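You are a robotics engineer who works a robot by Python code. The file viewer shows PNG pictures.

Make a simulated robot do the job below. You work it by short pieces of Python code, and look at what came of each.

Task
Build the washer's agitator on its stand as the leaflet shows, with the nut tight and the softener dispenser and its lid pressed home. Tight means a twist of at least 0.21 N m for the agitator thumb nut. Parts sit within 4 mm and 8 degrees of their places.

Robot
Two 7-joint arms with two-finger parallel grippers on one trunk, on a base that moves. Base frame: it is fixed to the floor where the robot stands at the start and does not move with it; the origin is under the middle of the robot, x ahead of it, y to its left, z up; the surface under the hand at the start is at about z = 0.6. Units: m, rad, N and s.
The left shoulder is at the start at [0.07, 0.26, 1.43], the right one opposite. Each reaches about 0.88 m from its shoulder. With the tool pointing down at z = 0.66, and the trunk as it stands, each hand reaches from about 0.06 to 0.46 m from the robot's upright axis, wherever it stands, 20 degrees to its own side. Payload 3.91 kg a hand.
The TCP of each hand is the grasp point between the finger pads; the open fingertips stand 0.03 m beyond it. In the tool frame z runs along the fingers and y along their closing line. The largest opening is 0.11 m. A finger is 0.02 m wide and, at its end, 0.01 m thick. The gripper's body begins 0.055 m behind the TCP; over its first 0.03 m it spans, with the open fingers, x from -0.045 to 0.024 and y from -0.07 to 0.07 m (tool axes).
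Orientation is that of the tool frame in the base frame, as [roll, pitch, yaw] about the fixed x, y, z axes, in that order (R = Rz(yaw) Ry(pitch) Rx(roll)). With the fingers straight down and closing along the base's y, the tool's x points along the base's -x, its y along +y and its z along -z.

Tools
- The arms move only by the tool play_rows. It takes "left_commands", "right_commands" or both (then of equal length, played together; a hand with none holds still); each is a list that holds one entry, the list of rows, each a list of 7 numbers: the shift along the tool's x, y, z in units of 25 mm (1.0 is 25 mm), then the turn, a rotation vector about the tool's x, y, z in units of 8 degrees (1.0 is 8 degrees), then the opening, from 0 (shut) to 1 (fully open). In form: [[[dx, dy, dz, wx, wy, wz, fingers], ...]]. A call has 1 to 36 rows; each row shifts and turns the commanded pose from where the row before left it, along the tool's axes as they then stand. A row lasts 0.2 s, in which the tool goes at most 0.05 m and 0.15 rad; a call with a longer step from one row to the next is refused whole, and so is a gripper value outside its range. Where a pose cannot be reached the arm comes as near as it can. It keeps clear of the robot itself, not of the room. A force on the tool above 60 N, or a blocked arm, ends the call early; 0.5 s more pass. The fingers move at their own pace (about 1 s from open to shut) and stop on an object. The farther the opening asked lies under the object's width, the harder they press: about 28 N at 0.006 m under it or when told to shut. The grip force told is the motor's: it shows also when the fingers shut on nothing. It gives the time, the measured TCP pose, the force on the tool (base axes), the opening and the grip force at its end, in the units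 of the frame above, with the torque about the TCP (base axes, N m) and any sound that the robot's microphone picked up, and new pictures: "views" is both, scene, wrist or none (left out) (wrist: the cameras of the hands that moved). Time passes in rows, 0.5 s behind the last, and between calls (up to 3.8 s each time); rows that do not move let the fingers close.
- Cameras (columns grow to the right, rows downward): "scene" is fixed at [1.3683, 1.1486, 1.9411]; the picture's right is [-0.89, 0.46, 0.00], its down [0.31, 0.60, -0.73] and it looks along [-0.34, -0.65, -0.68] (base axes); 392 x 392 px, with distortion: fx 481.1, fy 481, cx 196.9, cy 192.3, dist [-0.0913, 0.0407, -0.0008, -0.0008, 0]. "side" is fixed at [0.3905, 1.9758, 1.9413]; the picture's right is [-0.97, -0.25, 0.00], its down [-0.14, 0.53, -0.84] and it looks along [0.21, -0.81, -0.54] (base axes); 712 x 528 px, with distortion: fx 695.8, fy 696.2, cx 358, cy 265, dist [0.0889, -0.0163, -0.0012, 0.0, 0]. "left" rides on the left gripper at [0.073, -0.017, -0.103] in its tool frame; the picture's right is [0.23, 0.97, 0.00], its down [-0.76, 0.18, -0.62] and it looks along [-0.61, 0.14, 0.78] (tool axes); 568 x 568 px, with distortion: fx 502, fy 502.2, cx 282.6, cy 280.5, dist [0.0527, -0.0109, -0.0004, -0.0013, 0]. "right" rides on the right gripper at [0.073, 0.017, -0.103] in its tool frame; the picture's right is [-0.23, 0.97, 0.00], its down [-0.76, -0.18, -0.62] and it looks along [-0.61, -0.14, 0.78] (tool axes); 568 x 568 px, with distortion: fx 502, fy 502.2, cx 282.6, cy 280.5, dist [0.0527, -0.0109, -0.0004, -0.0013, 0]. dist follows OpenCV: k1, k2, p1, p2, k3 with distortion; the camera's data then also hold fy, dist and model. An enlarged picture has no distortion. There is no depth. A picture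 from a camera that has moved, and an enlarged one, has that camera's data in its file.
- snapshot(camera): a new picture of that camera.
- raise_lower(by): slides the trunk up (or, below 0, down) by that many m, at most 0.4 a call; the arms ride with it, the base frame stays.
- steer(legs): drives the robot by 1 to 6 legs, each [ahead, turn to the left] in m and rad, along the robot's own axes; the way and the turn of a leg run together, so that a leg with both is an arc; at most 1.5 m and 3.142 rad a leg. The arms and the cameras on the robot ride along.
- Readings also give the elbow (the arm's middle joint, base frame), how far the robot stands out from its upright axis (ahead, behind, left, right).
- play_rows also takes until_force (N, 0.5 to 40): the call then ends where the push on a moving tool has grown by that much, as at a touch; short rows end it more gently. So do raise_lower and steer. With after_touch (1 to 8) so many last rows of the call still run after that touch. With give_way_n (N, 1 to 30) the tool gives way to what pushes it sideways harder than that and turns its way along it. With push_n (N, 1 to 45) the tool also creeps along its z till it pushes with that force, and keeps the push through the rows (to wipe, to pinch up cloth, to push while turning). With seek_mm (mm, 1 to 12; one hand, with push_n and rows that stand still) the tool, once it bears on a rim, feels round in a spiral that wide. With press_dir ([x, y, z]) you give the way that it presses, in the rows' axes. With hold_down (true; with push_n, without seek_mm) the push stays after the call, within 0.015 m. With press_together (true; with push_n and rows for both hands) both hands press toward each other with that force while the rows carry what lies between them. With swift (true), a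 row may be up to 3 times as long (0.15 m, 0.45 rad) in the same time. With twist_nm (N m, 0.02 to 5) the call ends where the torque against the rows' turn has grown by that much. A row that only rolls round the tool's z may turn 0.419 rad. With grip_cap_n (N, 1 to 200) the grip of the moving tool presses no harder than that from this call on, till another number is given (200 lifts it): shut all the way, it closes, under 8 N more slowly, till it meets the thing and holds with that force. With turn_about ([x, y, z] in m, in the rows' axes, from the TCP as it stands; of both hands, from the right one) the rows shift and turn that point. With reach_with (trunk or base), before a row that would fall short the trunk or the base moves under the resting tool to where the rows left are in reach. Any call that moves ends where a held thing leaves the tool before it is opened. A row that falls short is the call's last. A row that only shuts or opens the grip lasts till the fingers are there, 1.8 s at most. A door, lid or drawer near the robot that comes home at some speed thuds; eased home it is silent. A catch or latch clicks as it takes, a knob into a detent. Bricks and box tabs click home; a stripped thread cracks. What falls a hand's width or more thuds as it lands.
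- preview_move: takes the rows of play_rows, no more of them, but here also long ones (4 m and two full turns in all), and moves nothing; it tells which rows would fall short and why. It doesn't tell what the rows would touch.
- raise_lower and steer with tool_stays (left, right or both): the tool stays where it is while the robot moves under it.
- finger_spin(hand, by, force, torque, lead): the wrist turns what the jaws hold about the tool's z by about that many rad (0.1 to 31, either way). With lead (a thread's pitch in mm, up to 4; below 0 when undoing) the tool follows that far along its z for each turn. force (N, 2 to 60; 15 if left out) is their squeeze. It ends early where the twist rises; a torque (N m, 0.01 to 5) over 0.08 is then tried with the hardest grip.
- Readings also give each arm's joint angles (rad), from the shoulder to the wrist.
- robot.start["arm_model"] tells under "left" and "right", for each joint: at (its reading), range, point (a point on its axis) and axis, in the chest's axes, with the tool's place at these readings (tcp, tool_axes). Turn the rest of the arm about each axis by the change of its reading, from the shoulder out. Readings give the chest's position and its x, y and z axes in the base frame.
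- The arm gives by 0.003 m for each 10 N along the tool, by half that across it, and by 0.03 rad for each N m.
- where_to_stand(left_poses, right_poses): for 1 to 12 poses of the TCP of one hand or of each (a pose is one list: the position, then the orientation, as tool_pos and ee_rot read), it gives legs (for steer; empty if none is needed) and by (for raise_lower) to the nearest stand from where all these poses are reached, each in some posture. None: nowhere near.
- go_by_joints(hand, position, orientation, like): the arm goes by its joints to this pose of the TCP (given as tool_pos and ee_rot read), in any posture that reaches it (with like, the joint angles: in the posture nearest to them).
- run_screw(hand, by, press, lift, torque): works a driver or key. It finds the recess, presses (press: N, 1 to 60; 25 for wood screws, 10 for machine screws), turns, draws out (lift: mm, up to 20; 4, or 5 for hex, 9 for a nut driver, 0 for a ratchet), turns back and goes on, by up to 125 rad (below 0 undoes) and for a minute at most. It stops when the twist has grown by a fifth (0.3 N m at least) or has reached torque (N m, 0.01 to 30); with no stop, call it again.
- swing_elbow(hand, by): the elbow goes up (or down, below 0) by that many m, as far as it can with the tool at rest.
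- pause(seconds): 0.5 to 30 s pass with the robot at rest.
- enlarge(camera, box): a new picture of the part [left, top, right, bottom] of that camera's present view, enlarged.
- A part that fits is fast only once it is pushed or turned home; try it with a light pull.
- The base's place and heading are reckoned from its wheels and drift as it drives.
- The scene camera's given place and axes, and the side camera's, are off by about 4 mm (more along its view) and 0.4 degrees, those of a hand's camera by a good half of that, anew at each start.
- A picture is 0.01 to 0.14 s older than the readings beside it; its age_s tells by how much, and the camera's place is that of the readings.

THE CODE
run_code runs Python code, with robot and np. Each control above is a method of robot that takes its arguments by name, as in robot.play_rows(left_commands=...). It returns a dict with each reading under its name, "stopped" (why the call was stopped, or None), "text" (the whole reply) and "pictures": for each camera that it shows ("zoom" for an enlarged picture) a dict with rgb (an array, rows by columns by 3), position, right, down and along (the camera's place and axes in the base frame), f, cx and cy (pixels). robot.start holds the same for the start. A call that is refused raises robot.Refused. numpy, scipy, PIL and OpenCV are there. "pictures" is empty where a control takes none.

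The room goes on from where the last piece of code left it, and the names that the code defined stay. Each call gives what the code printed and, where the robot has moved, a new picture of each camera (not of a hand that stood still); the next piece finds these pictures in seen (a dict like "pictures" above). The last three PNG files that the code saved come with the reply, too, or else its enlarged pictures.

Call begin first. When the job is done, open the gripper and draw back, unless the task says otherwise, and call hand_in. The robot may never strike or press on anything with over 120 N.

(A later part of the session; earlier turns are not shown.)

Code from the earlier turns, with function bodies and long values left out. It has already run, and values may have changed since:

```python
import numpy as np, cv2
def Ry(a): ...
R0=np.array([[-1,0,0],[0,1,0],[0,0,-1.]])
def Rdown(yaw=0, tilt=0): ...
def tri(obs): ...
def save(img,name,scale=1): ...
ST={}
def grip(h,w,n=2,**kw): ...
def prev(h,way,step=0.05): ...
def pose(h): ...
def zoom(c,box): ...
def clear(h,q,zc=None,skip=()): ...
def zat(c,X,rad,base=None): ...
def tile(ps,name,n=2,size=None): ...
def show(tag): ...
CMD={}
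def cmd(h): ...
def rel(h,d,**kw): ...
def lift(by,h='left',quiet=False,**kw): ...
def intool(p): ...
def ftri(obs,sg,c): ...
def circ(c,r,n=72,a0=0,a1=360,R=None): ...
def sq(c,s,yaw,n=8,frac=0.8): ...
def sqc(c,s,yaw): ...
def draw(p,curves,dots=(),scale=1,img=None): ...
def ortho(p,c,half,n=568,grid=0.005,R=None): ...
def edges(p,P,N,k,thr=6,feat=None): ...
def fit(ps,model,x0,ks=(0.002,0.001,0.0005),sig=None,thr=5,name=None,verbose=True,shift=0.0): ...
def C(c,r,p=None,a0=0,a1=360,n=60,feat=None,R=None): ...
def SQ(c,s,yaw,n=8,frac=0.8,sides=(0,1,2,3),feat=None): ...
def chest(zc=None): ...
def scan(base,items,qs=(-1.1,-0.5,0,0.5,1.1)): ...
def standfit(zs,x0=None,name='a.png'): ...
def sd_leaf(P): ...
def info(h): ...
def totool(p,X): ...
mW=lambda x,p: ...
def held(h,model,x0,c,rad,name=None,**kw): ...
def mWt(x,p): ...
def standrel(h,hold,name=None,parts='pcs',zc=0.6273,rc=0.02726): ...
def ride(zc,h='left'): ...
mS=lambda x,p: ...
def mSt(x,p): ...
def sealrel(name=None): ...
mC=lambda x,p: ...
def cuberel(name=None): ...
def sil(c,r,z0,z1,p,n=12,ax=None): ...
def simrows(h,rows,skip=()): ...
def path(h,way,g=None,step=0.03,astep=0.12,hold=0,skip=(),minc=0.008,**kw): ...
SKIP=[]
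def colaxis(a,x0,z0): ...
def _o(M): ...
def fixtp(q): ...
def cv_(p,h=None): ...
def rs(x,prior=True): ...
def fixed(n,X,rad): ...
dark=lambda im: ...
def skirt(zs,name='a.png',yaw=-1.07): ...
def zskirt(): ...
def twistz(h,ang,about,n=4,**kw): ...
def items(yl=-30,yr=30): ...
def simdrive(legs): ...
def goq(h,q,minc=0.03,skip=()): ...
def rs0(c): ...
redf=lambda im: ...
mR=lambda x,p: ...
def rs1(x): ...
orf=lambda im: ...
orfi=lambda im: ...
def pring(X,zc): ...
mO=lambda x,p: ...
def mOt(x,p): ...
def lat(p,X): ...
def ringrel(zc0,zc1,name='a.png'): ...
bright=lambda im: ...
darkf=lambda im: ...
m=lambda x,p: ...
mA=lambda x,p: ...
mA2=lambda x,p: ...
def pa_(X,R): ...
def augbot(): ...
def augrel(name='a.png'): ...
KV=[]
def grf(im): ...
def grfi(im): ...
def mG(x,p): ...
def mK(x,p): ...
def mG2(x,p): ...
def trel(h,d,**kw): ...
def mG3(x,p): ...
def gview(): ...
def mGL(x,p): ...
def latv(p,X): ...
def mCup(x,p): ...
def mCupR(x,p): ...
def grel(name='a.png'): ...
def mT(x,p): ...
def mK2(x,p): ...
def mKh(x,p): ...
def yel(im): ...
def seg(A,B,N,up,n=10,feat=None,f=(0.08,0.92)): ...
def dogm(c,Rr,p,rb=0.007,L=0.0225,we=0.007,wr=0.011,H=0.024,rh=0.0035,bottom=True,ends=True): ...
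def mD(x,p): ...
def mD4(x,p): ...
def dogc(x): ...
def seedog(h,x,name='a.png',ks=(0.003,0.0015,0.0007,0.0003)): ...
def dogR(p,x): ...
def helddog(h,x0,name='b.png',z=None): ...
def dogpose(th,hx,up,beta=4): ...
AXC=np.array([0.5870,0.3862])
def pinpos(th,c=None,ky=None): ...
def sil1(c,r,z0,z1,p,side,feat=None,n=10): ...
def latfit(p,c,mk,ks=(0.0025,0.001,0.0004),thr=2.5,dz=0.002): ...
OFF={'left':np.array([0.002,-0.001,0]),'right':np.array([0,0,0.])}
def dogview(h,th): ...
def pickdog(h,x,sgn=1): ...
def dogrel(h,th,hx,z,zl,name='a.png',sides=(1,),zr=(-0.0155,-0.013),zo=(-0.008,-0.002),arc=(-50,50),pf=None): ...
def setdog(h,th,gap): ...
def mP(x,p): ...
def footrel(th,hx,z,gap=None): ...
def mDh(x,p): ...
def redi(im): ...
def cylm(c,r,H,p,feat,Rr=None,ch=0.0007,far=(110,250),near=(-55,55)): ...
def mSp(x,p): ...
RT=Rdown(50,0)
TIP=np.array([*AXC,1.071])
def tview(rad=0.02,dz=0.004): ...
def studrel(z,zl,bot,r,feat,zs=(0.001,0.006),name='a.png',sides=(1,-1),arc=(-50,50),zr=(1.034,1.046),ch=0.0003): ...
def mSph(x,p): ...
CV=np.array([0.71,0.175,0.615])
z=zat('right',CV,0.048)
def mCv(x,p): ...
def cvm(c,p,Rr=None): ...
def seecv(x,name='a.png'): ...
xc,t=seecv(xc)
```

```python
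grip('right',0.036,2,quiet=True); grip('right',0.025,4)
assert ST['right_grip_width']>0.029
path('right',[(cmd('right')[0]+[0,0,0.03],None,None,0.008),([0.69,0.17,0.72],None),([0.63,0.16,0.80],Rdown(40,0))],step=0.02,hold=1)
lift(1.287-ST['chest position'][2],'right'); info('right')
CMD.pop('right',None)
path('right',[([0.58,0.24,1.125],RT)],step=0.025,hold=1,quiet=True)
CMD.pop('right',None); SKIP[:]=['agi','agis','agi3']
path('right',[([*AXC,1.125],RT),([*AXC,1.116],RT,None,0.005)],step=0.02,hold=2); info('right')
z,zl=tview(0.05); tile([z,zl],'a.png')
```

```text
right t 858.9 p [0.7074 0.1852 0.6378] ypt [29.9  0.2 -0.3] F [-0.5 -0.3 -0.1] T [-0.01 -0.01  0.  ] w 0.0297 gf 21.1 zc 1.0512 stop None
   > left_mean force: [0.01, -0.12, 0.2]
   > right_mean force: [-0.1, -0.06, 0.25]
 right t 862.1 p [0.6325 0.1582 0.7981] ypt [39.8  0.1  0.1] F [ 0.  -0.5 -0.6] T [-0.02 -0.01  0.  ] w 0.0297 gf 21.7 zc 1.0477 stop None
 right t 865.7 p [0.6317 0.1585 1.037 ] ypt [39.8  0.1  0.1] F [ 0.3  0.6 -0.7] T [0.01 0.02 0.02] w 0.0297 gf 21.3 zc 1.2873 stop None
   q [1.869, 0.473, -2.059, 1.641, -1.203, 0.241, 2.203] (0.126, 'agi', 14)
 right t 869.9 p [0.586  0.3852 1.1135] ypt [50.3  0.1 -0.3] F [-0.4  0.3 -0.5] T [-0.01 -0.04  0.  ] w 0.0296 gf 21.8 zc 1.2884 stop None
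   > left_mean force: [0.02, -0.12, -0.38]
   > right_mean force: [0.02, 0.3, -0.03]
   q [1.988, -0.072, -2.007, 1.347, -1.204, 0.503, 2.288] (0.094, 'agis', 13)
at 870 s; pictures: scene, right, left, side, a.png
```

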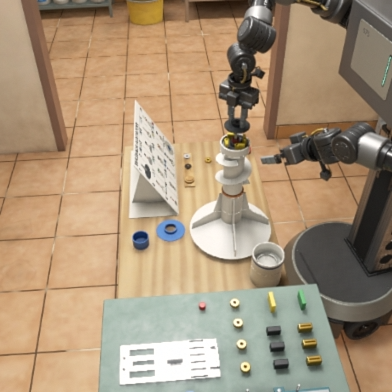

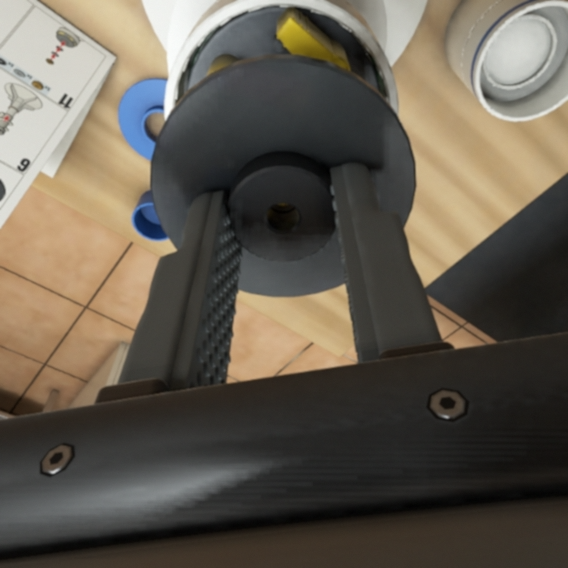

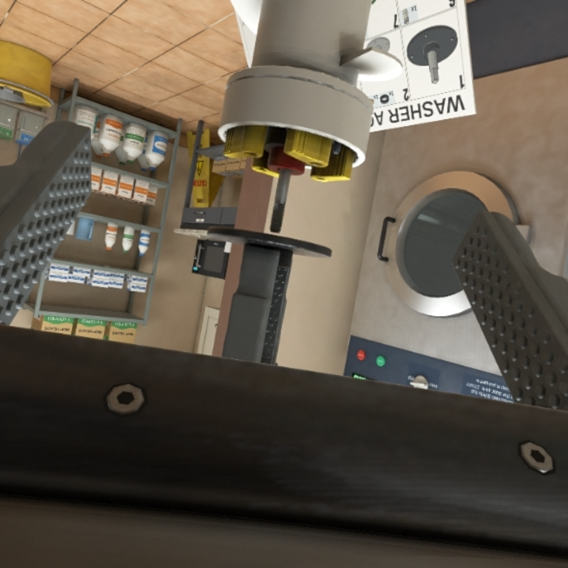

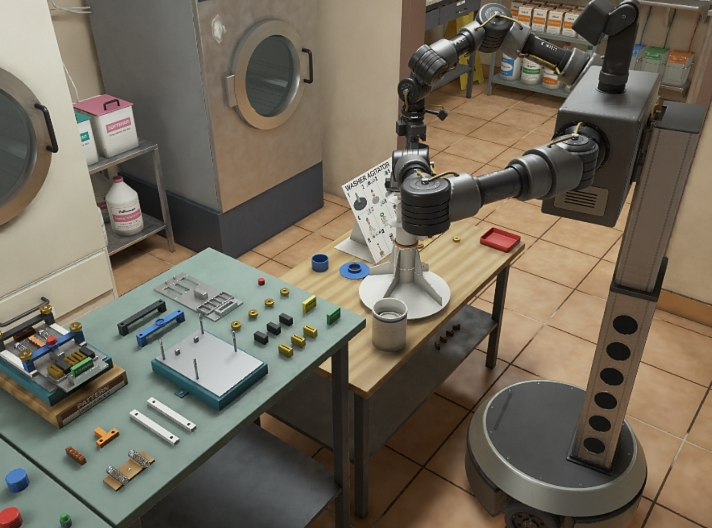

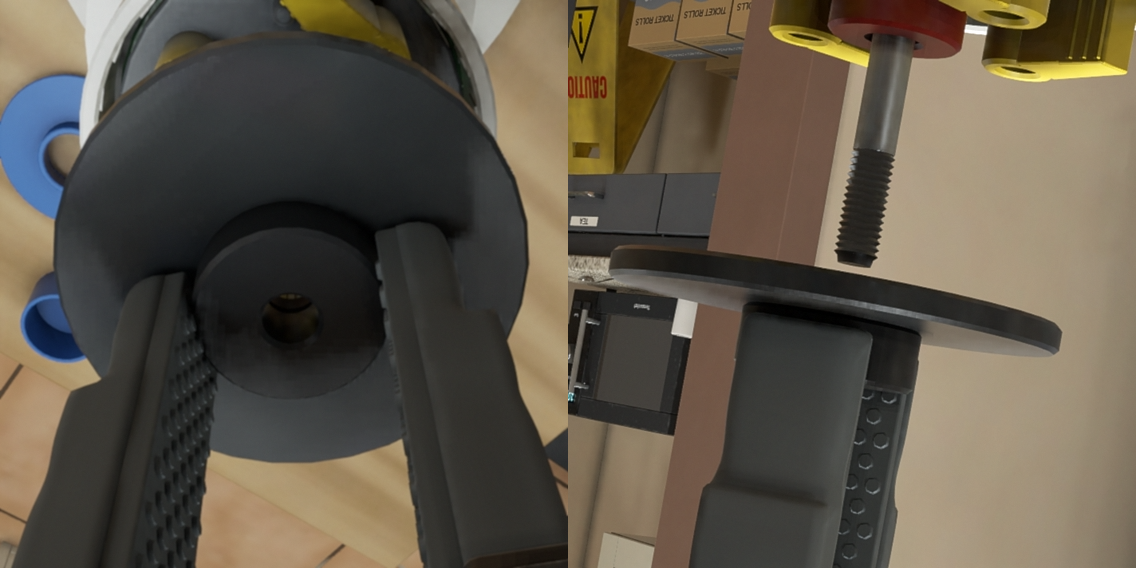

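```python
def cvrel(z,zl,name='a.png'):
    hx=fit([z],lambda x,p:cvm(p['tp']+p['tR']@np.array(x),p,p['tR']@R0)[:3],[0,0,0.023],ks=(0.002,0.001,0.0005),thr=2,sig=[1,1,0.0005]); i0=fit.ims[0]
    pb=z['tp']+z['tR']@(hx+[0,0,0.0135])
    zc_=zat('right',[*AXC,1.017],0.055)
    cr=fit([zc_],lambda x,p:[C(x,0.047,p,-72,-30,feat=None,n=20),C(x,0.047,p,30,72,feat=None,n=20),C(x,0.047,p,-30,30,feat=darkf,n=20)],[*AXC,1.017],sig=[1,1,0.0005],ks=(0.002,0.001,0.0005)); i1=fit.ims[0]
    pb=zc_['tp']+zc_['tR']@(hx+[0,0,0.0135])
    sl,i2=latfit(zl,TIP+OFF['left'],lambda c:[sil1(c,0.0036,c[2]-0.034,c[2]-0.023,zl,s,feat=bright,n=20) for s in(1,-1)]+[C(c,0.003,zl,120,240,n=8,feat=bright)],ks=(0.003,0.001,0.0007))
    pl=fit([zl],lambda c,p:[C(c,0.0398,p,-85,85,feat=bright),C(np.array(c)+[0,0,0.003],0.0398,p,95,135,feat=bright,n=14),C(np.array(c)+[0,0,0.003],0.0398,p,-125,-95,feat=bright,n=14),sil1(c,0.04,c[2]+0.0007,c[2]+0.0023,p,-1,feat=bright)],pb+(sl-TIP),sig=[0.002,0.002,0.002],ks=(0.003,0.001,0.0005)); i3=fit.ims[0]
    a,b=latv(z,TIP),latv(zl,TIP)
    d=np.linalg.solve(np.array([a[:2],b[:2]]),[a@(cr-pb),b@(sl-pl)])
    tile([i0,i1,i2,i3],name)
    print('lat',round(a@(cr-pb),4),round(b@(sl-pl),4),'-> move',d,'gap',round(pl[2]-sl[2],4),'own',cr-pb,'left',sl-pl); return d,pl[2]-sl[2]
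d,gap=cvrel(z,zl)
```

```text
fit [0.00088, -0.00023, 0.02371] n 68 med 0.158 mm inl 0.76
fit [0.58796, 0.38724, 1.01646] n 49 med 0.099 mm inl 0.96
fit [0.58643, 0.38461, 1.07655] n 65 med 0.050 mm inl 0.89
lat -0.0008 0.0021 -> move [0.0022 0.0006] gap 0.0052 own [ 0.0026  0.001  -0.0589] left [ 0.0023  0.0004 -0.0052]
at 870 s; pictures: a.png
```

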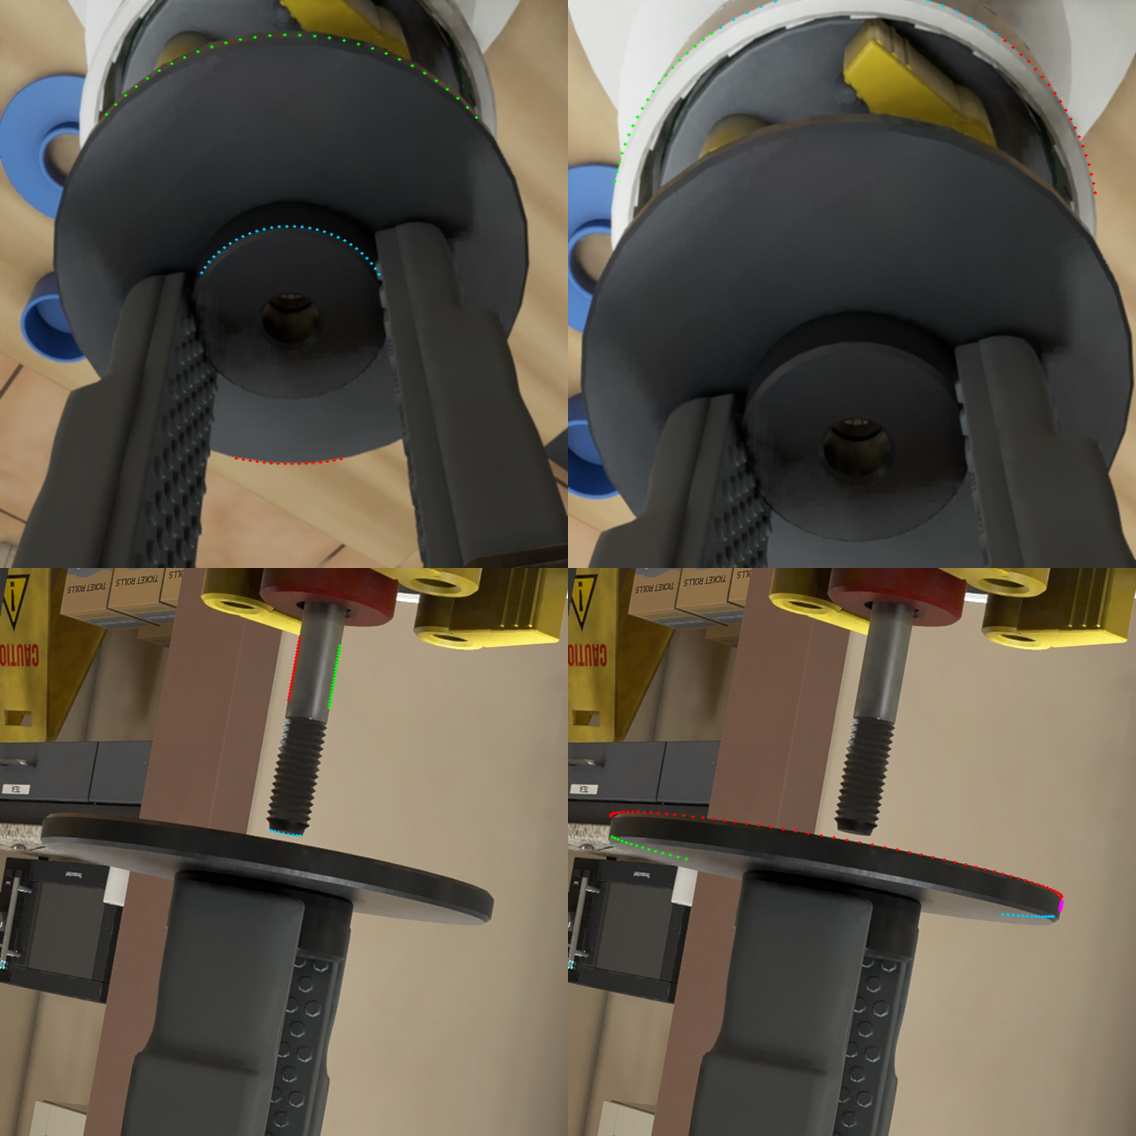

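```python
rel('right',[0.0018,0.0005,-0.0025],step=0.003,hold=2,until_force=4)
z,zl=tview(0.05); d,gap=cvrel(z,zl)
```

```text
right t 870.9 p [0.5881 0.3876 1.1108] ypt [50.3  0.1 -0.3] F [-0.2  0.1 -0.4] T [-0.    0.03  0.02] w 0.0296 gf 21.0 zc 1.2884 stop None
   > left_mean force: [0.11, 0.21, -0.35]
   > right_mean force: [-0.43, 0.15, -0.31]
fit [0.00075, -0.00022, 0.02386] n 69 med 0.113 mm inl 0.75
fit [0.58879, 0.38526, 1.01641] n 45 med 0.113 mm inl 0.96
fit [0.59257, 0.38056, 1.07327] n 82 med 0.031 mm inl 0.72
lat -0.001 -0.0006 -> move [ 0.0001 -0.0011] gap 0.0036 own [ 0.0012 -0.0003 -0.0559] left [-0.0039  0.0044 -0.0036]
at 871 s; pictures: scene, side, a.png
```

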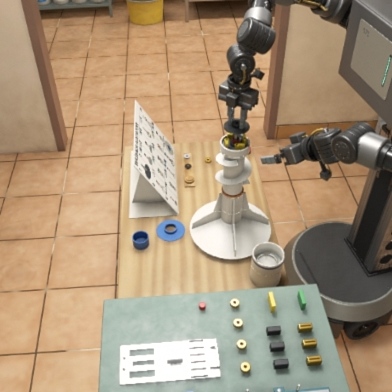

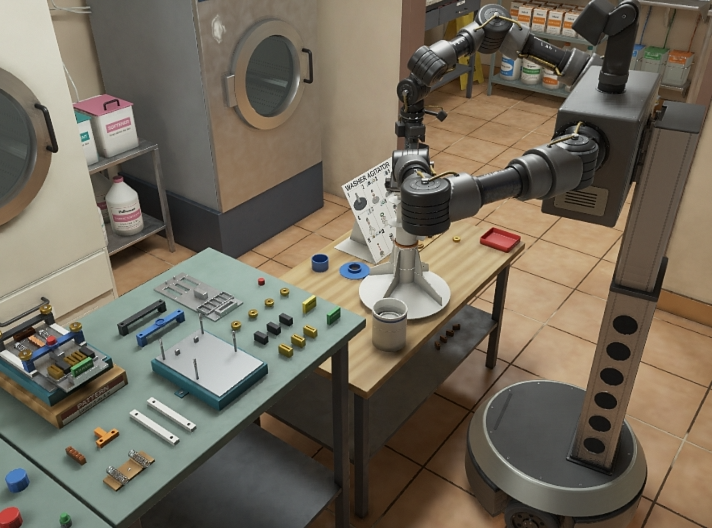

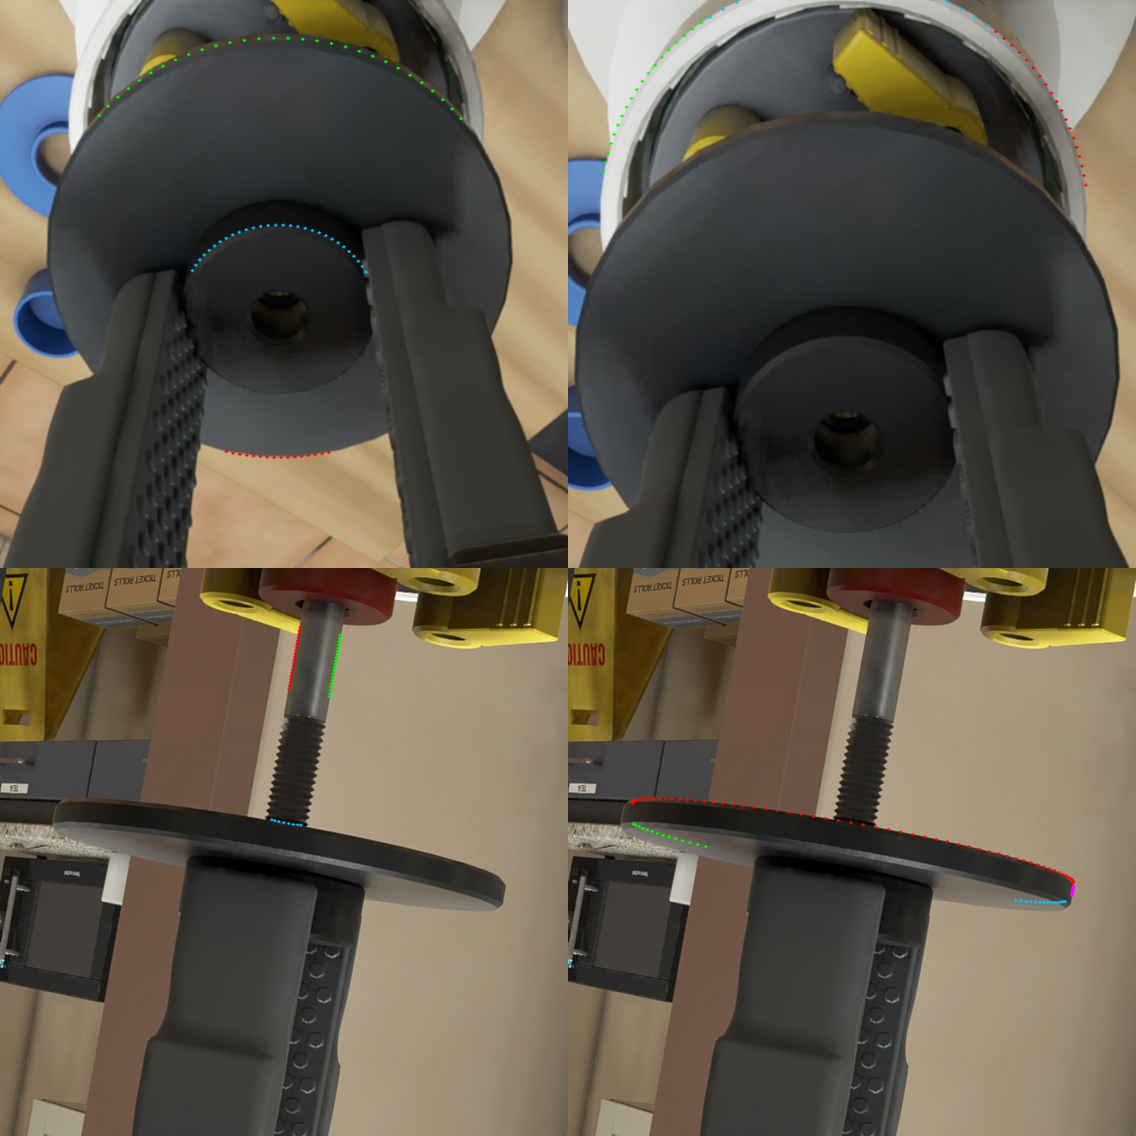

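```python
rel('right',[0.0005,-0.0004,-0.0005],step=0.003,quiet=True)
r=rel('right',[0,0,-0.012],step=0.002,hold=1,until_force=4)
if not r['stopped']:
    r=rel('right',[0,0,-0.034],step=0.004,hold=2,until_force=4)
z=zat('right',[*AXC,1.04],0.055); zl=zat('left',[*AXC,1.04],0.055); tile([z,zl],'a.png')
```

```text
right t 873.1 p [0.5897 0.3851 1.0988] ypt [50.3  0.1 -0.3] F [ 0.   0.  -1.5] T [ 0.02  0.01 -0.01] w 0.0296 gf 21.2 zc 1.2884 stop None
 right t 875.5 p [0.5886 0.3869 1.0694] ypt [50.3  0.1 -0.3] F [-0.8 -0.1  0.9] T [-0.01 -0.05 -0.01] w 0.0296 gf 21.2 zc 1.2883 stop stopped in row 10 (right hand): the force on the tool changed by as much as was asked; the commanded pose now lies on the row's line, as far along as the tool got
   > stopped in row 10 (right hand): the force on the tool changed by as much as was asked; the commanded pose now lies on the row's line, as far along as the tool got
at 876 s; pictures: scene, right, side, a.png
```

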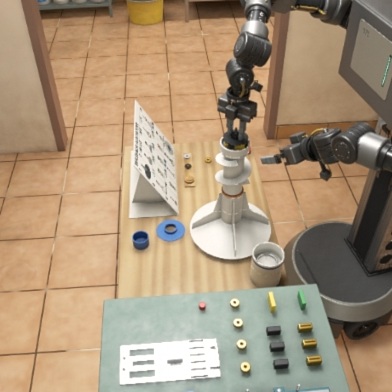

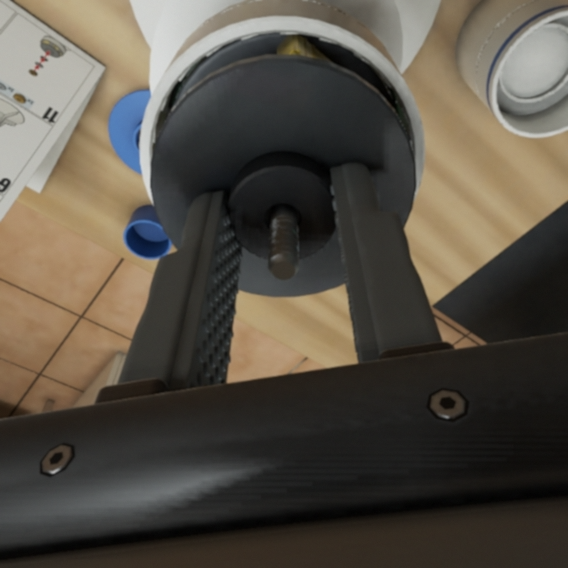

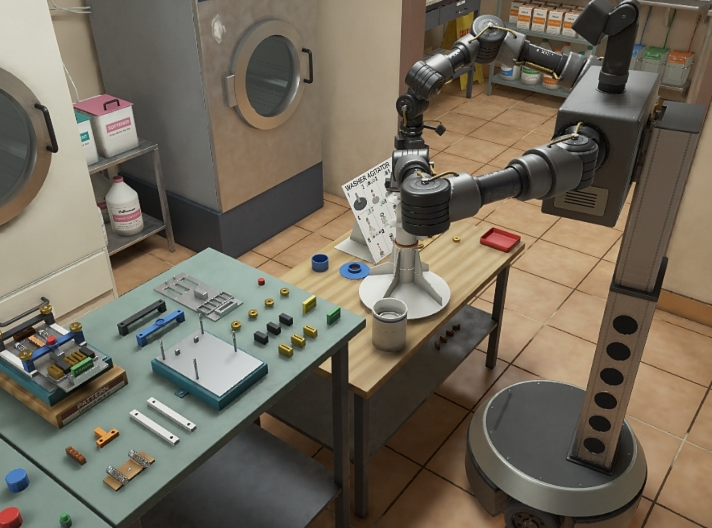

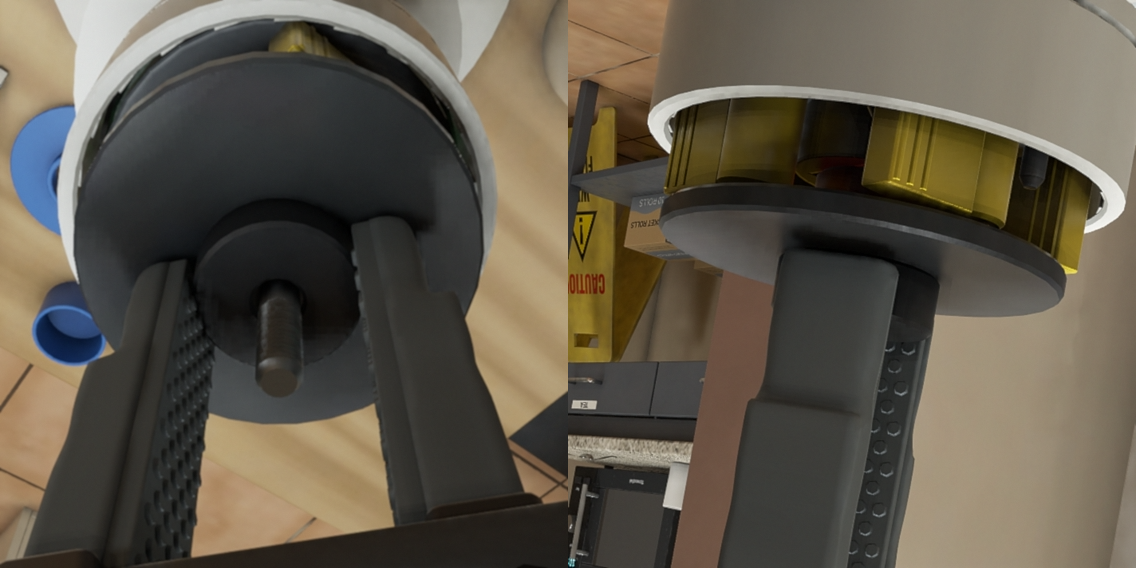

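```python
grip('right',0.038,3,quiet=True)
rel('right',[0,0,0.052],step=0.01,hold=1,quiet=True)
z=zat('right',[*AXC,1.04],0.05); zl=zat('left',[*AXC,1.04],0.055); tile([z,zl],'b.png')
SKIP[:]=[]
path('right',[([0.57,0.27,1.125],None),([0.63,0.10,1.03],Rdown(35,0))],step=0.03,skip=('agis',),g=0.05/0.11,quiet=True)
lift(1.05-ST['chest position'][2],'right',quiet=True)
CMD.pop('right',None)
RB=np.array([0.72,0.015,0.62]); SW=np.array([0.72,-0.055,0.62])
path('right',[([0.68,-0.02,0.72],Rdown(10,15))],step=0.02,hold=2); info('right')
WV=[zat('right',RB,0.03),zat('right',SW,0.03)]
path('right',[(RB+[-0.005,0,0.065],Rdown(25,0))],step=0.02,hold=2); info('right')
WV+=[zat('right',RB,0.025)]
tile(WV,'a.png')
```

```text
right t 886.5 p [ 0.6785 -0.0201  0.7191] ypt [ 9.7 14.8 -0.5] F [-0.3  0.4 -0.9] T [-0.01 -0.02 -0.03] w 0.0496 gf 0.0 zc 1.0501 stop None
   > left_mean force: [0.17, 0.28, 0.18]
   > right_mean force: [0.17, -0.24, -0.06]
   q [1.716, 0.89, -2.103, 1.616, -0.958, -0.105, 2.292] (0.133, 'leaf', 10)
 right t 887.9 p [0.713  0.0116 0.6843] ypt [24.6 -0.1 -0.1] F [-0.8 -0.2 -0.5] T [ 0.02 -0.02 -0.01] w 0.0496 gf 0.0 zc 1.0521 stop None
   > left_mean force: [-0.03, -0.1, 0.15]
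   > right_mean force: [0.16, 0.07, -0.25]
   q [1.625, 0.567, -2.187, 1.119, -1.052, 0.286, 1.93] (0.058, 'leaf', 10)
at 888 s; pictures: scene, right, left, side, b.png, a.png
```

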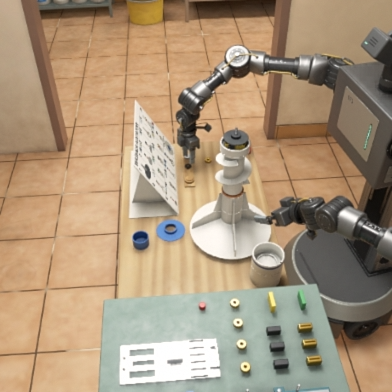

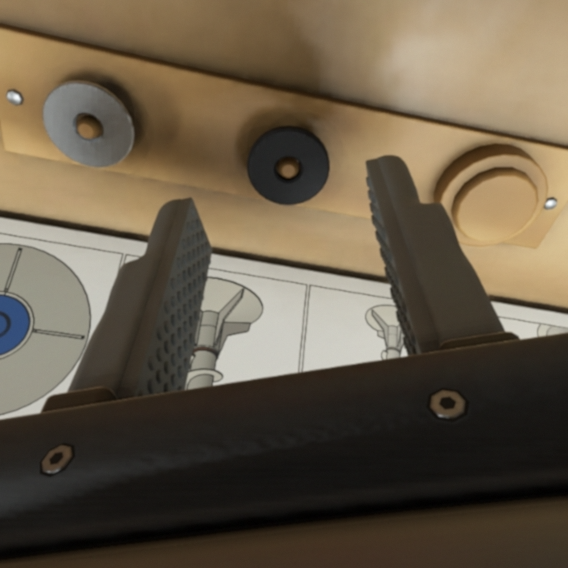

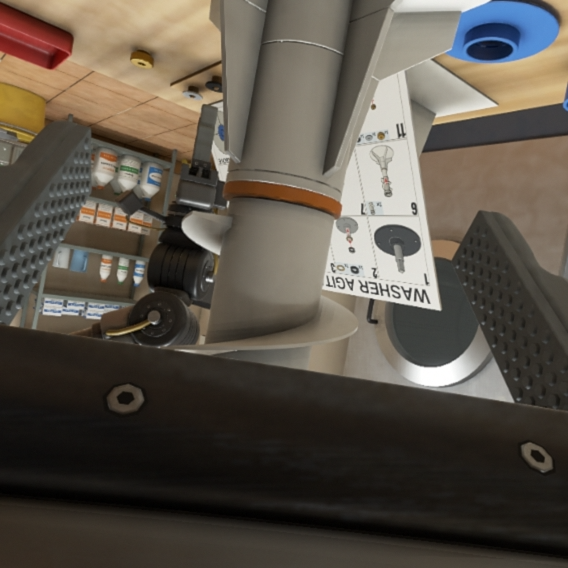

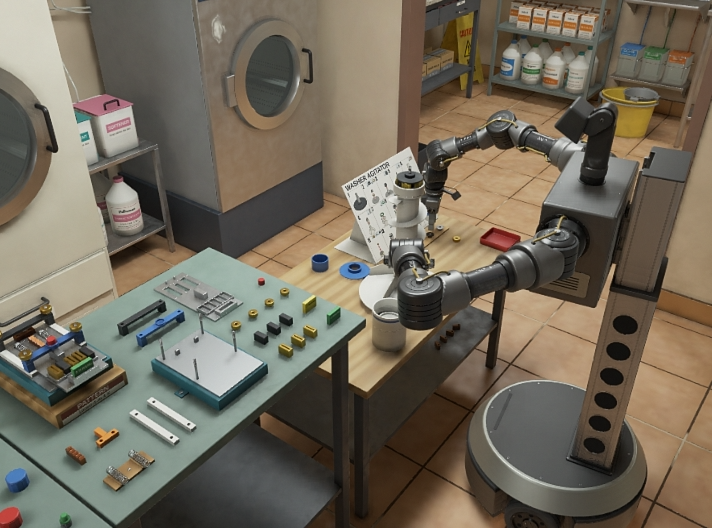

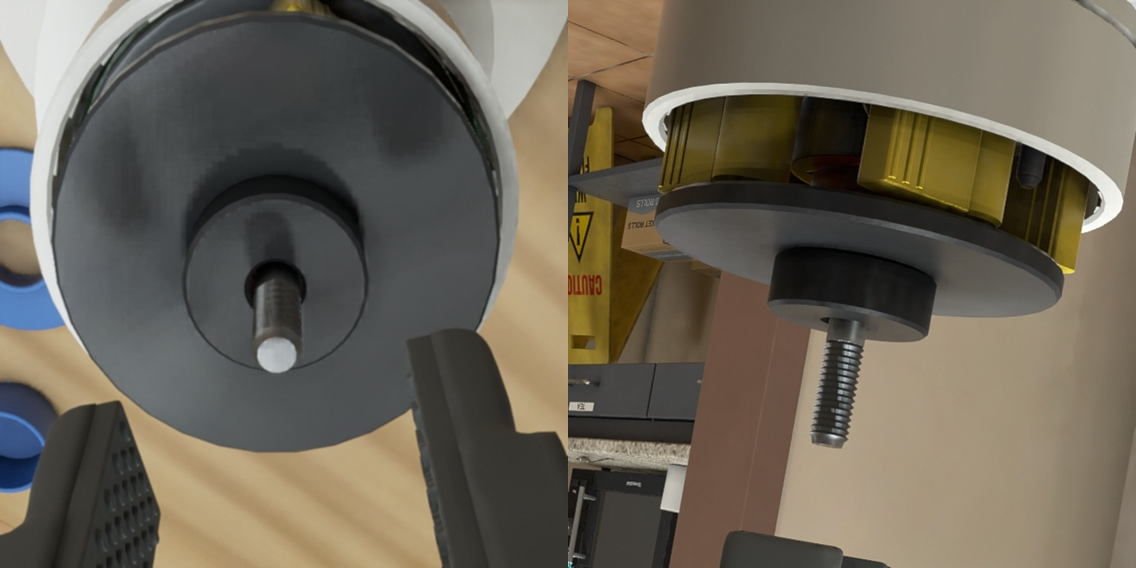

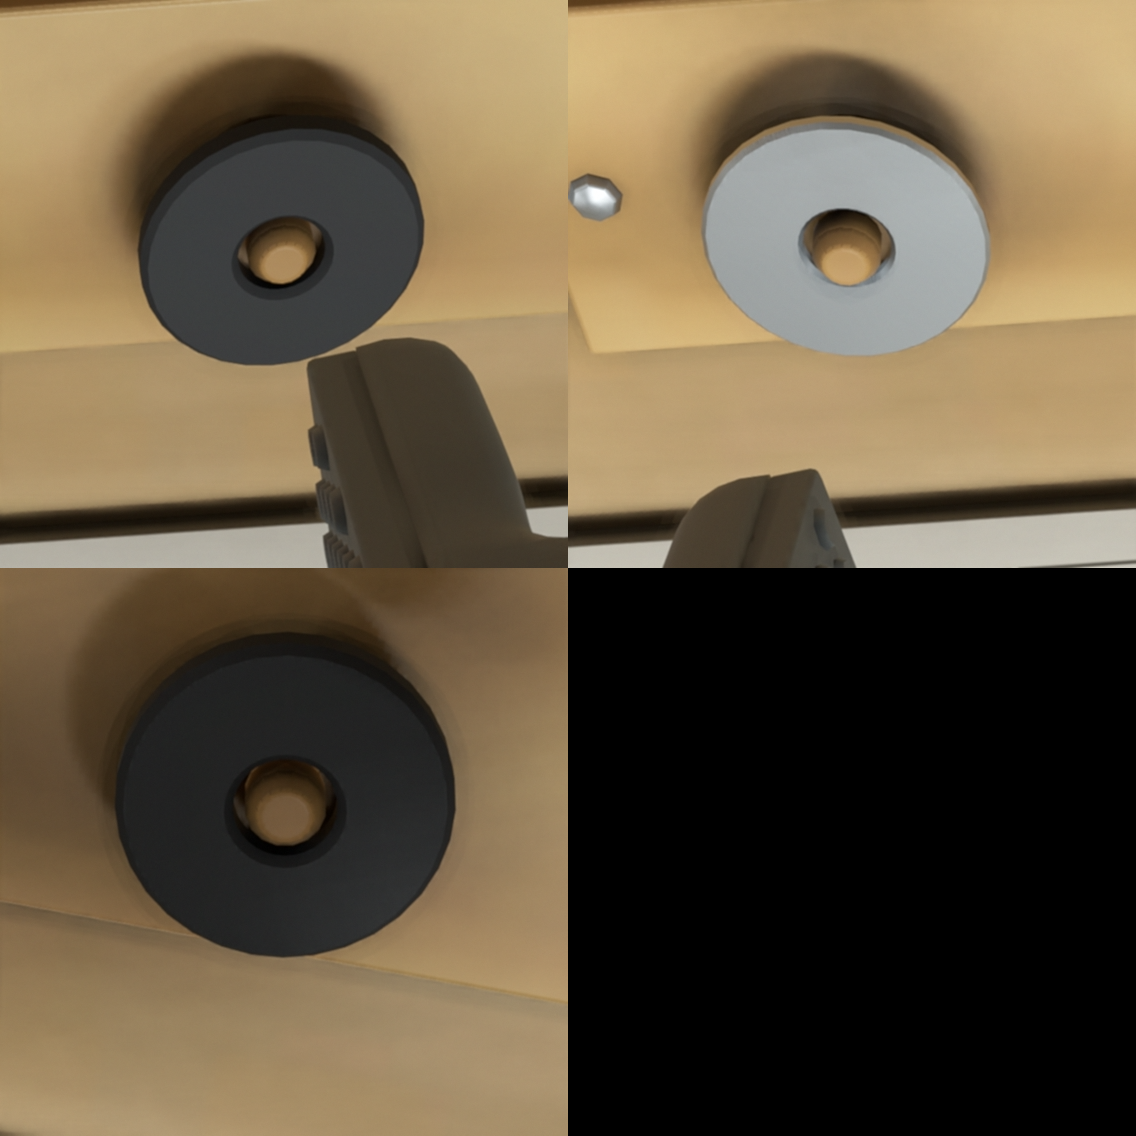

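```python
zw=zat('left',[0.72,-0.02,0.615],0.06); lf=zoom('left',[335,60,425,150])
tile([zw,np.ascontiguousarray(lf['rgb'][::-1,::-1])],'b.png')
print(tri([(WV[0],(283,257)),(WV[2],(286,811-568))]))
def mWr(x,p): return [C([x[0],x[1],x[2]-0.0005],x[3],p,100,260,feat=bright),C([x[0],x[1],x[2]-x[4]+0.0005],x[3],p,-60,60,feat=bright)]
xr=fit([WV[0],WV[2]],mWr,[0.7195,0.0135,0.615,0.015,0.003],ks=(0.003,0.001,0.0005),name='a.png',shift=0.0005,sig=[1,1,1,1,0.001],thr=2)
```

```text
(array([0.715 , 0.0142, 0.6224]), [0.0, 0.0])
fit [0.71577, 0.01429, 0.62115, 0.01466, 0.0037] n 215 med 0.026 mm inl 0.95 shifts [[-0.1, -0.1], [0.0, 0.1]]
at 888 s; pictures: b.png, a.png
```

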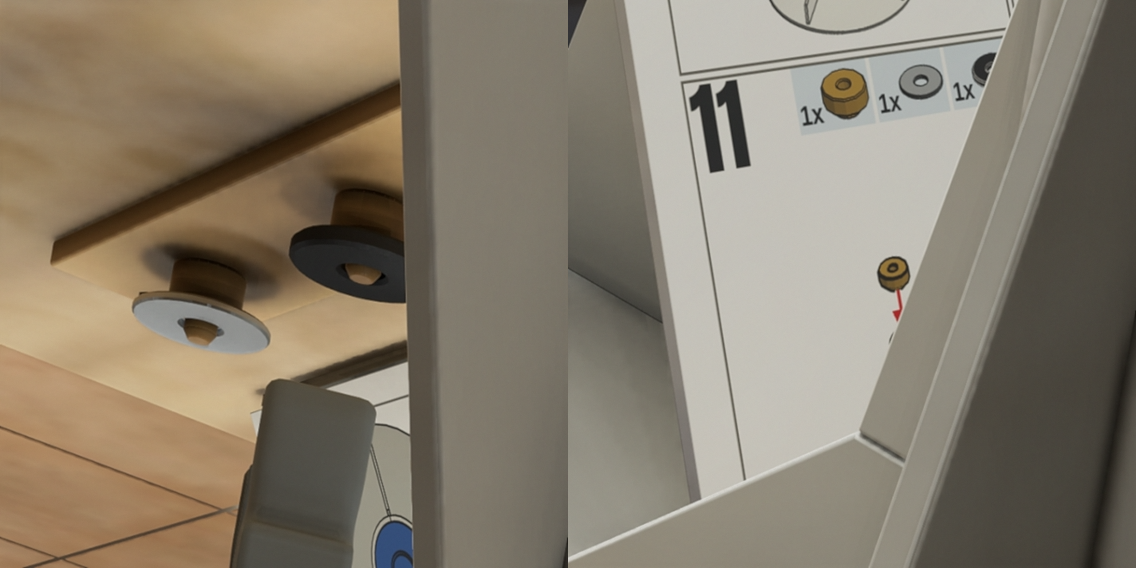

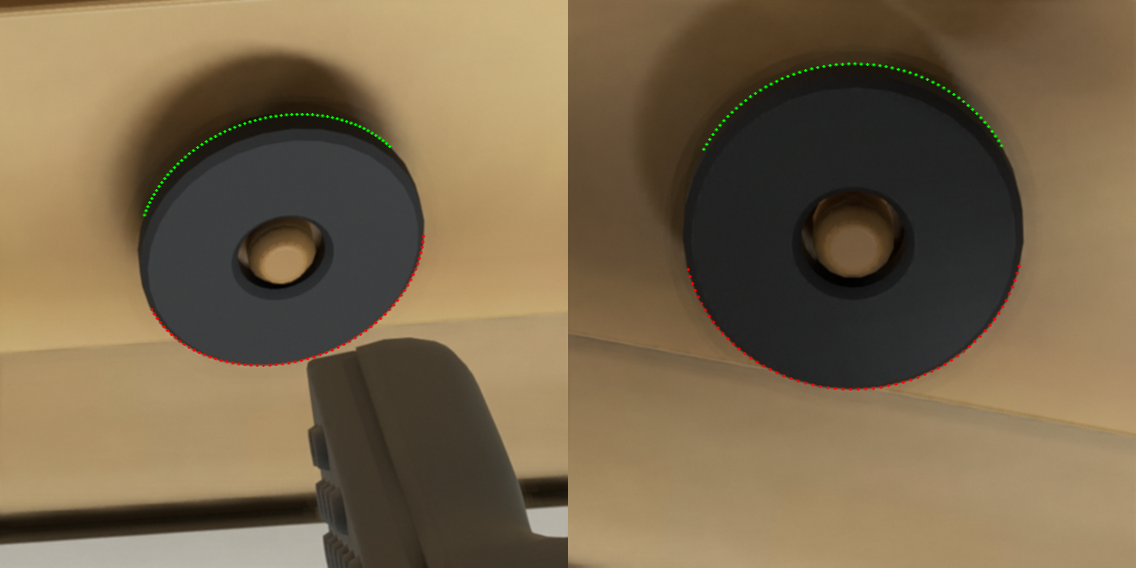

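```python
def wm(c,r,H,p,Rr=None,f1=bright,f2=bright,far=(125,235),near=(-50,50)):
    c=np.array(c,float); up=np.array([0,0,1.]) if Rr is None else Rr[:,2]
    return [C(c-0.0005*up,r,p,*far,feat=f1,R=Rr,n=30),C(c-(H-0.0005)*up,r,p,*near,feat=f2,R=Rr,n=30)]
def seew(x,r,H,name='a.png',z0=None,**kw):
    z=zat('right',x,0.022); x=np.array(x,float)
    if z0 is not None: x[2]=z0
    x=fit([z],lambda x,p:wm(x,r,H,p,**kw),x,ks=(0.003,0.001,0.0004),thr=2,sig=[1,1,0.0002],name=name); t=totool(z,x); print(t); return x,t
xr=np.array(xr[:3]); grip('right',0.040,2,quiet=True)
xr,t=seew(xr,0.0147,0.0037,z0=0.621)
trel('right',[t[0],t[1],t[2]-0.038],step=0.01,hold=2,quiet=True)
xr,t=seew(xr,0.0147,0.0037,z0=0.621)
trel('right',[0.8*t[0],0.8*t[1],t[2]-0.025],step=0.004,hold=2,until_force=5); info('right')
xr,t=seew(xr,0.0147,0.0037,z0=0.621)
save(zat('left',xr,0.045)['rgb'],'b.png')
```

```text
fit [0.71629, 0.01393, 0.62087] n 56 med 0.080 mm inl 0.96
[-0.0026  0.0004  0.0614]
fit [0.71459, 0.01514, 0.62086] n 57 med 0.104 mm inl 1.00
[-0.      0.0002  0.0382]
 right t 891.2 p [0.7149 0.0151 0.6494] ypt [24.6 -0.1 -0.1] F [ 0.2  0.6 -0.1] T [ 0.02 -0.01  0.03] w 0.04 gf 0.1 zc 1.052 stop None
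   > left_mean force: [0.16, 0.32, 0.27]
   > right_mean force: [-0.22, -0.05, -0.23]
   q [1.545, 0.532, -2.185, 1.03, -1.005, 0.286, 1.906] (0.04, 'leaf', 10)
fit [0.71578, 0.01541, 0.62098] n 50 med 0.039 mm inl 0.84
[ 0.0003 -0.0002  0.0272]
at 891 s; pictures: scene, right, side, a.png, b.png
```

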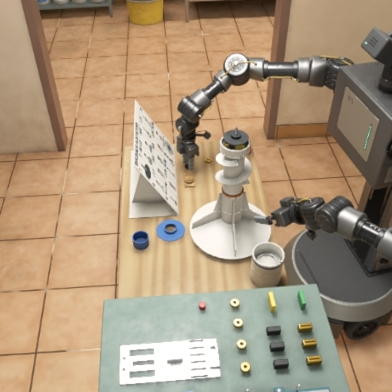

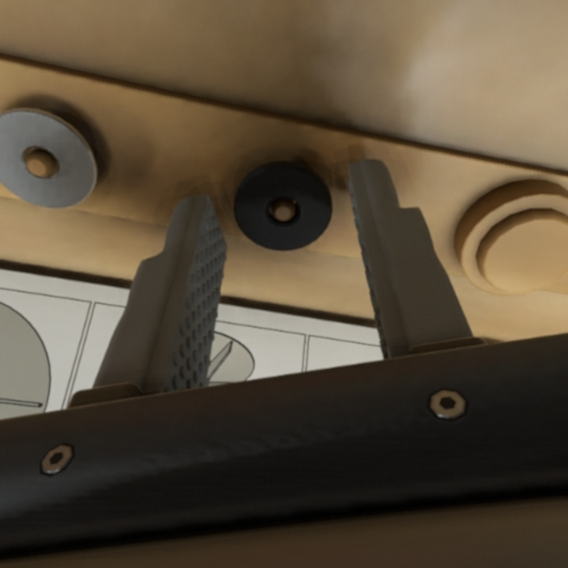

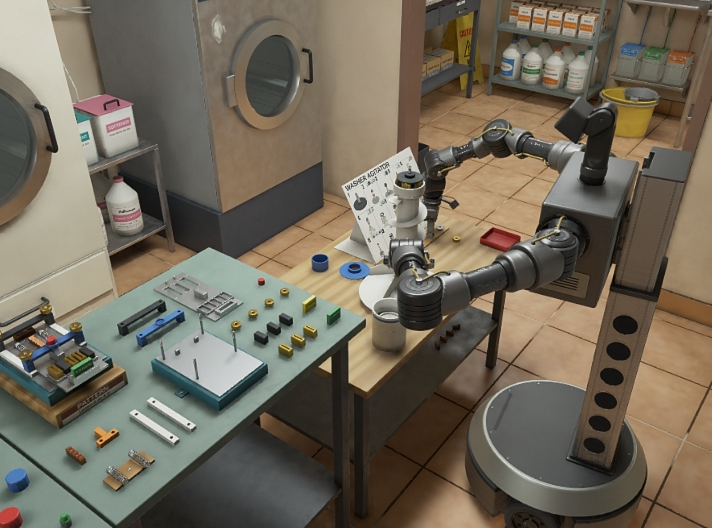

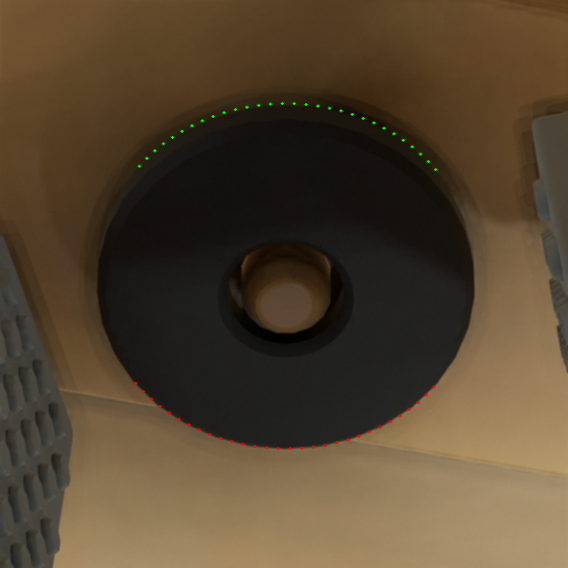

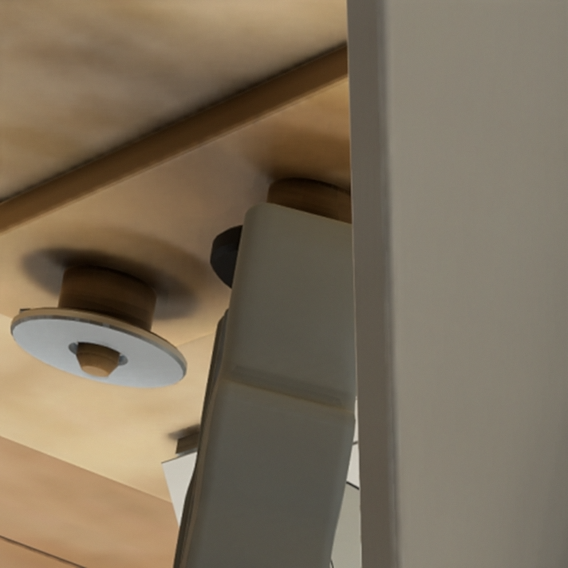

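```python
trel('right',[0,0,0.0025],step=0.003,hold=2,quiet=True)
xr,t=seew(xr,0.0147,0.0037,z0=0.621)
grip('right',0.033,2,quiet=True); grip('right',0.0245,4)
r=rel('right',[0,0,0.02],step=0.003,hold=2,until_force=6)
def heldw(r,H,t,name='b.png',z=None,**kw):
    p,R=pose('right')
    if z is None: z=zat('right',p+R@[0,0,0.026],0.022)
    return fit([z],lambda x,p:wm(p['tp']+p['tR']@np.array(x[:3]),r,H,p,Rr=p['tR']@R0@Ry(x[3]),**kw),[t[0],0,t[2],0],ks=(0.002,0.001,0.0004),thr=2,sig=[1,1,0.0003,0.05],name=name)
hr=heldw(0.0147,0.0037,t)
```

```text
fit [0.7155, 0.01468, 0.62104] n 45 med 0.029 mm inl 0.89
[ 0.0001 -0.0002  0.0244]
 right t 894.1 p [0.7166 0.0141 0.6463] ypt [24.6 -0.1 -0.1] F [-0.6 -0.6 -0.1] T [0.   0.   0.02] w 0.0275 gf 13.0 zc 1.052 stop None
   > left_mean force: [-0.17, -0.23, -0.15]
   > right_mean force: [-0.14, -0.15, -0.16]
 right t 896.1 p [0.7175 0.0159 0.6678] ypt [24.6 -0.1 -0.1] F [ 0.3  0.1 -0.2] T [ 0.05 -0.01  0.04] w 0.0275 gf 13.1 zc 1.0513 stop None
   > left_mean force: [0.06, 0.03, -0.18]
   > right_mean force: [0.28, 0.18, 0.23]
fit [3e-05, 0.00014, 0.02446, -0.00849] n 60 med 0.098 mm inl 1.00
at 896 s; pictures: scene, right, side, a.png, b.png
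```

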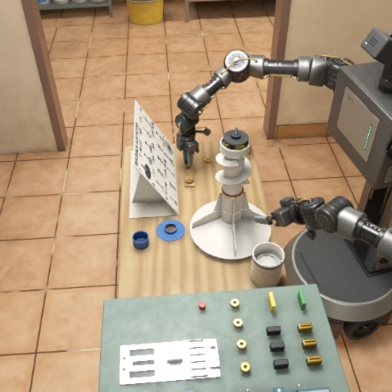

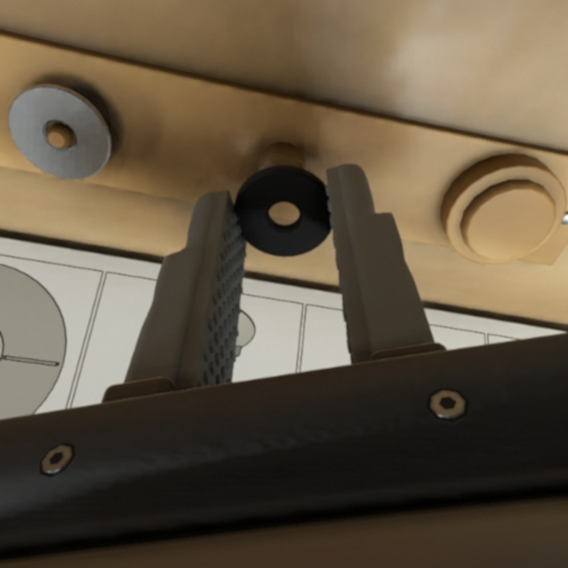

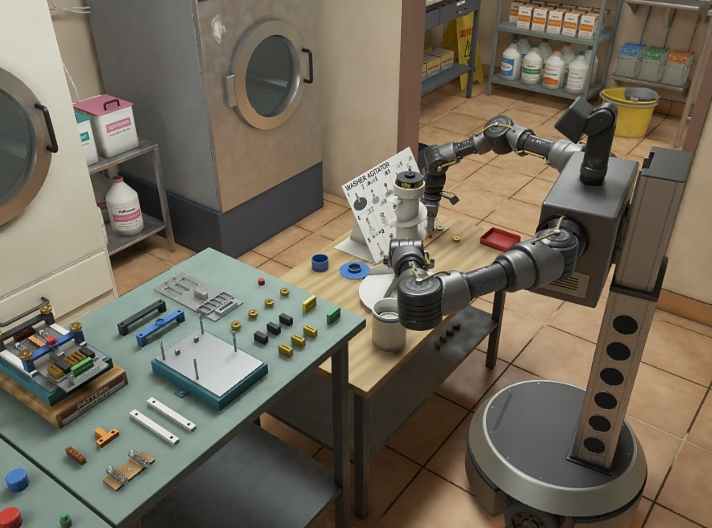

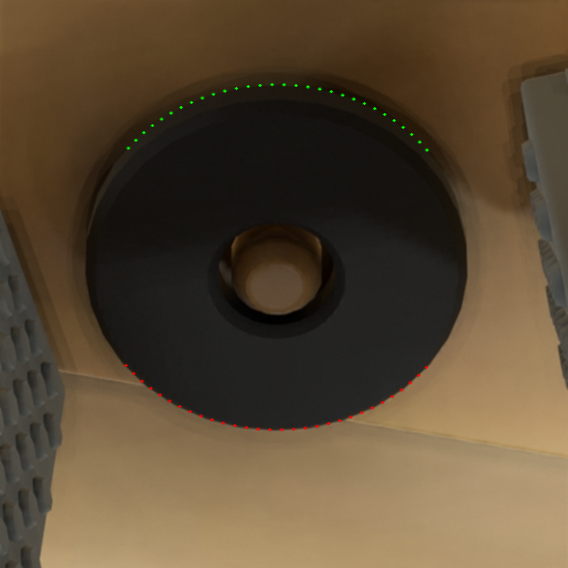

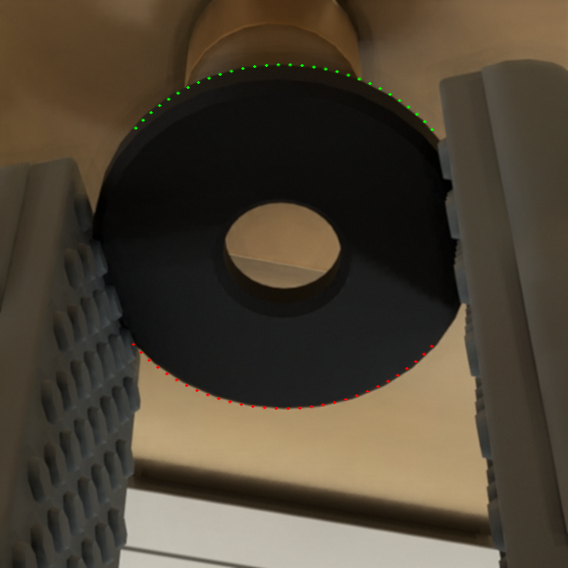

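```python
RT2=Rdown(38,0)
def totop(zt,R=RT2,hx=(0,0)):
    path('right',[([0.68,0.03,0.73],None),([0.63,0.12,0.80],R)],step=0.02,hold=1,quiet=True)
    lift(1.287-ST['chest position'][2],'right',quiet=True)
    CMD.pop('right',None)
    path('right',[([0.58,0.24,zt+0.01],R)],step=0.025,hold=1,quiet=True)
    CMD.pop('right',None); SKIP[:]=['agi','agis','agi3']
    P=np.array([0.5875,0.386,zt])-R@[hx[0],hx[1],0]
    path('right',[(P+[0,0,0.01],R),(P,R,None,0.005)],step=0.02,hold=2); info('right')
totop(1.106,hx=hr[:2])
z,zl=tview(0.024); tile([z,zl],'a.png')
```

```text
right t 906.9 p [0.5871 0.3881 1.105 ] ypt [38.1  0.2  0. ] F [ 0.1  0.9 -0.3] T [-0.01  0.01  0.01] w 0.0275 gf 13.0 zc 1.2875 stop None
   > left_mean force: [0.01, -0.16, -0.29]
   > right_mean force: [-0.11, -0.1, 0.32]
   q [1.967, -0.073, -1.997, 1.333, -1.215, 0.487, 2.491] (0.087, 'agis', 13)
at 907 s; pictures: scene, right, left, side, a.png
```

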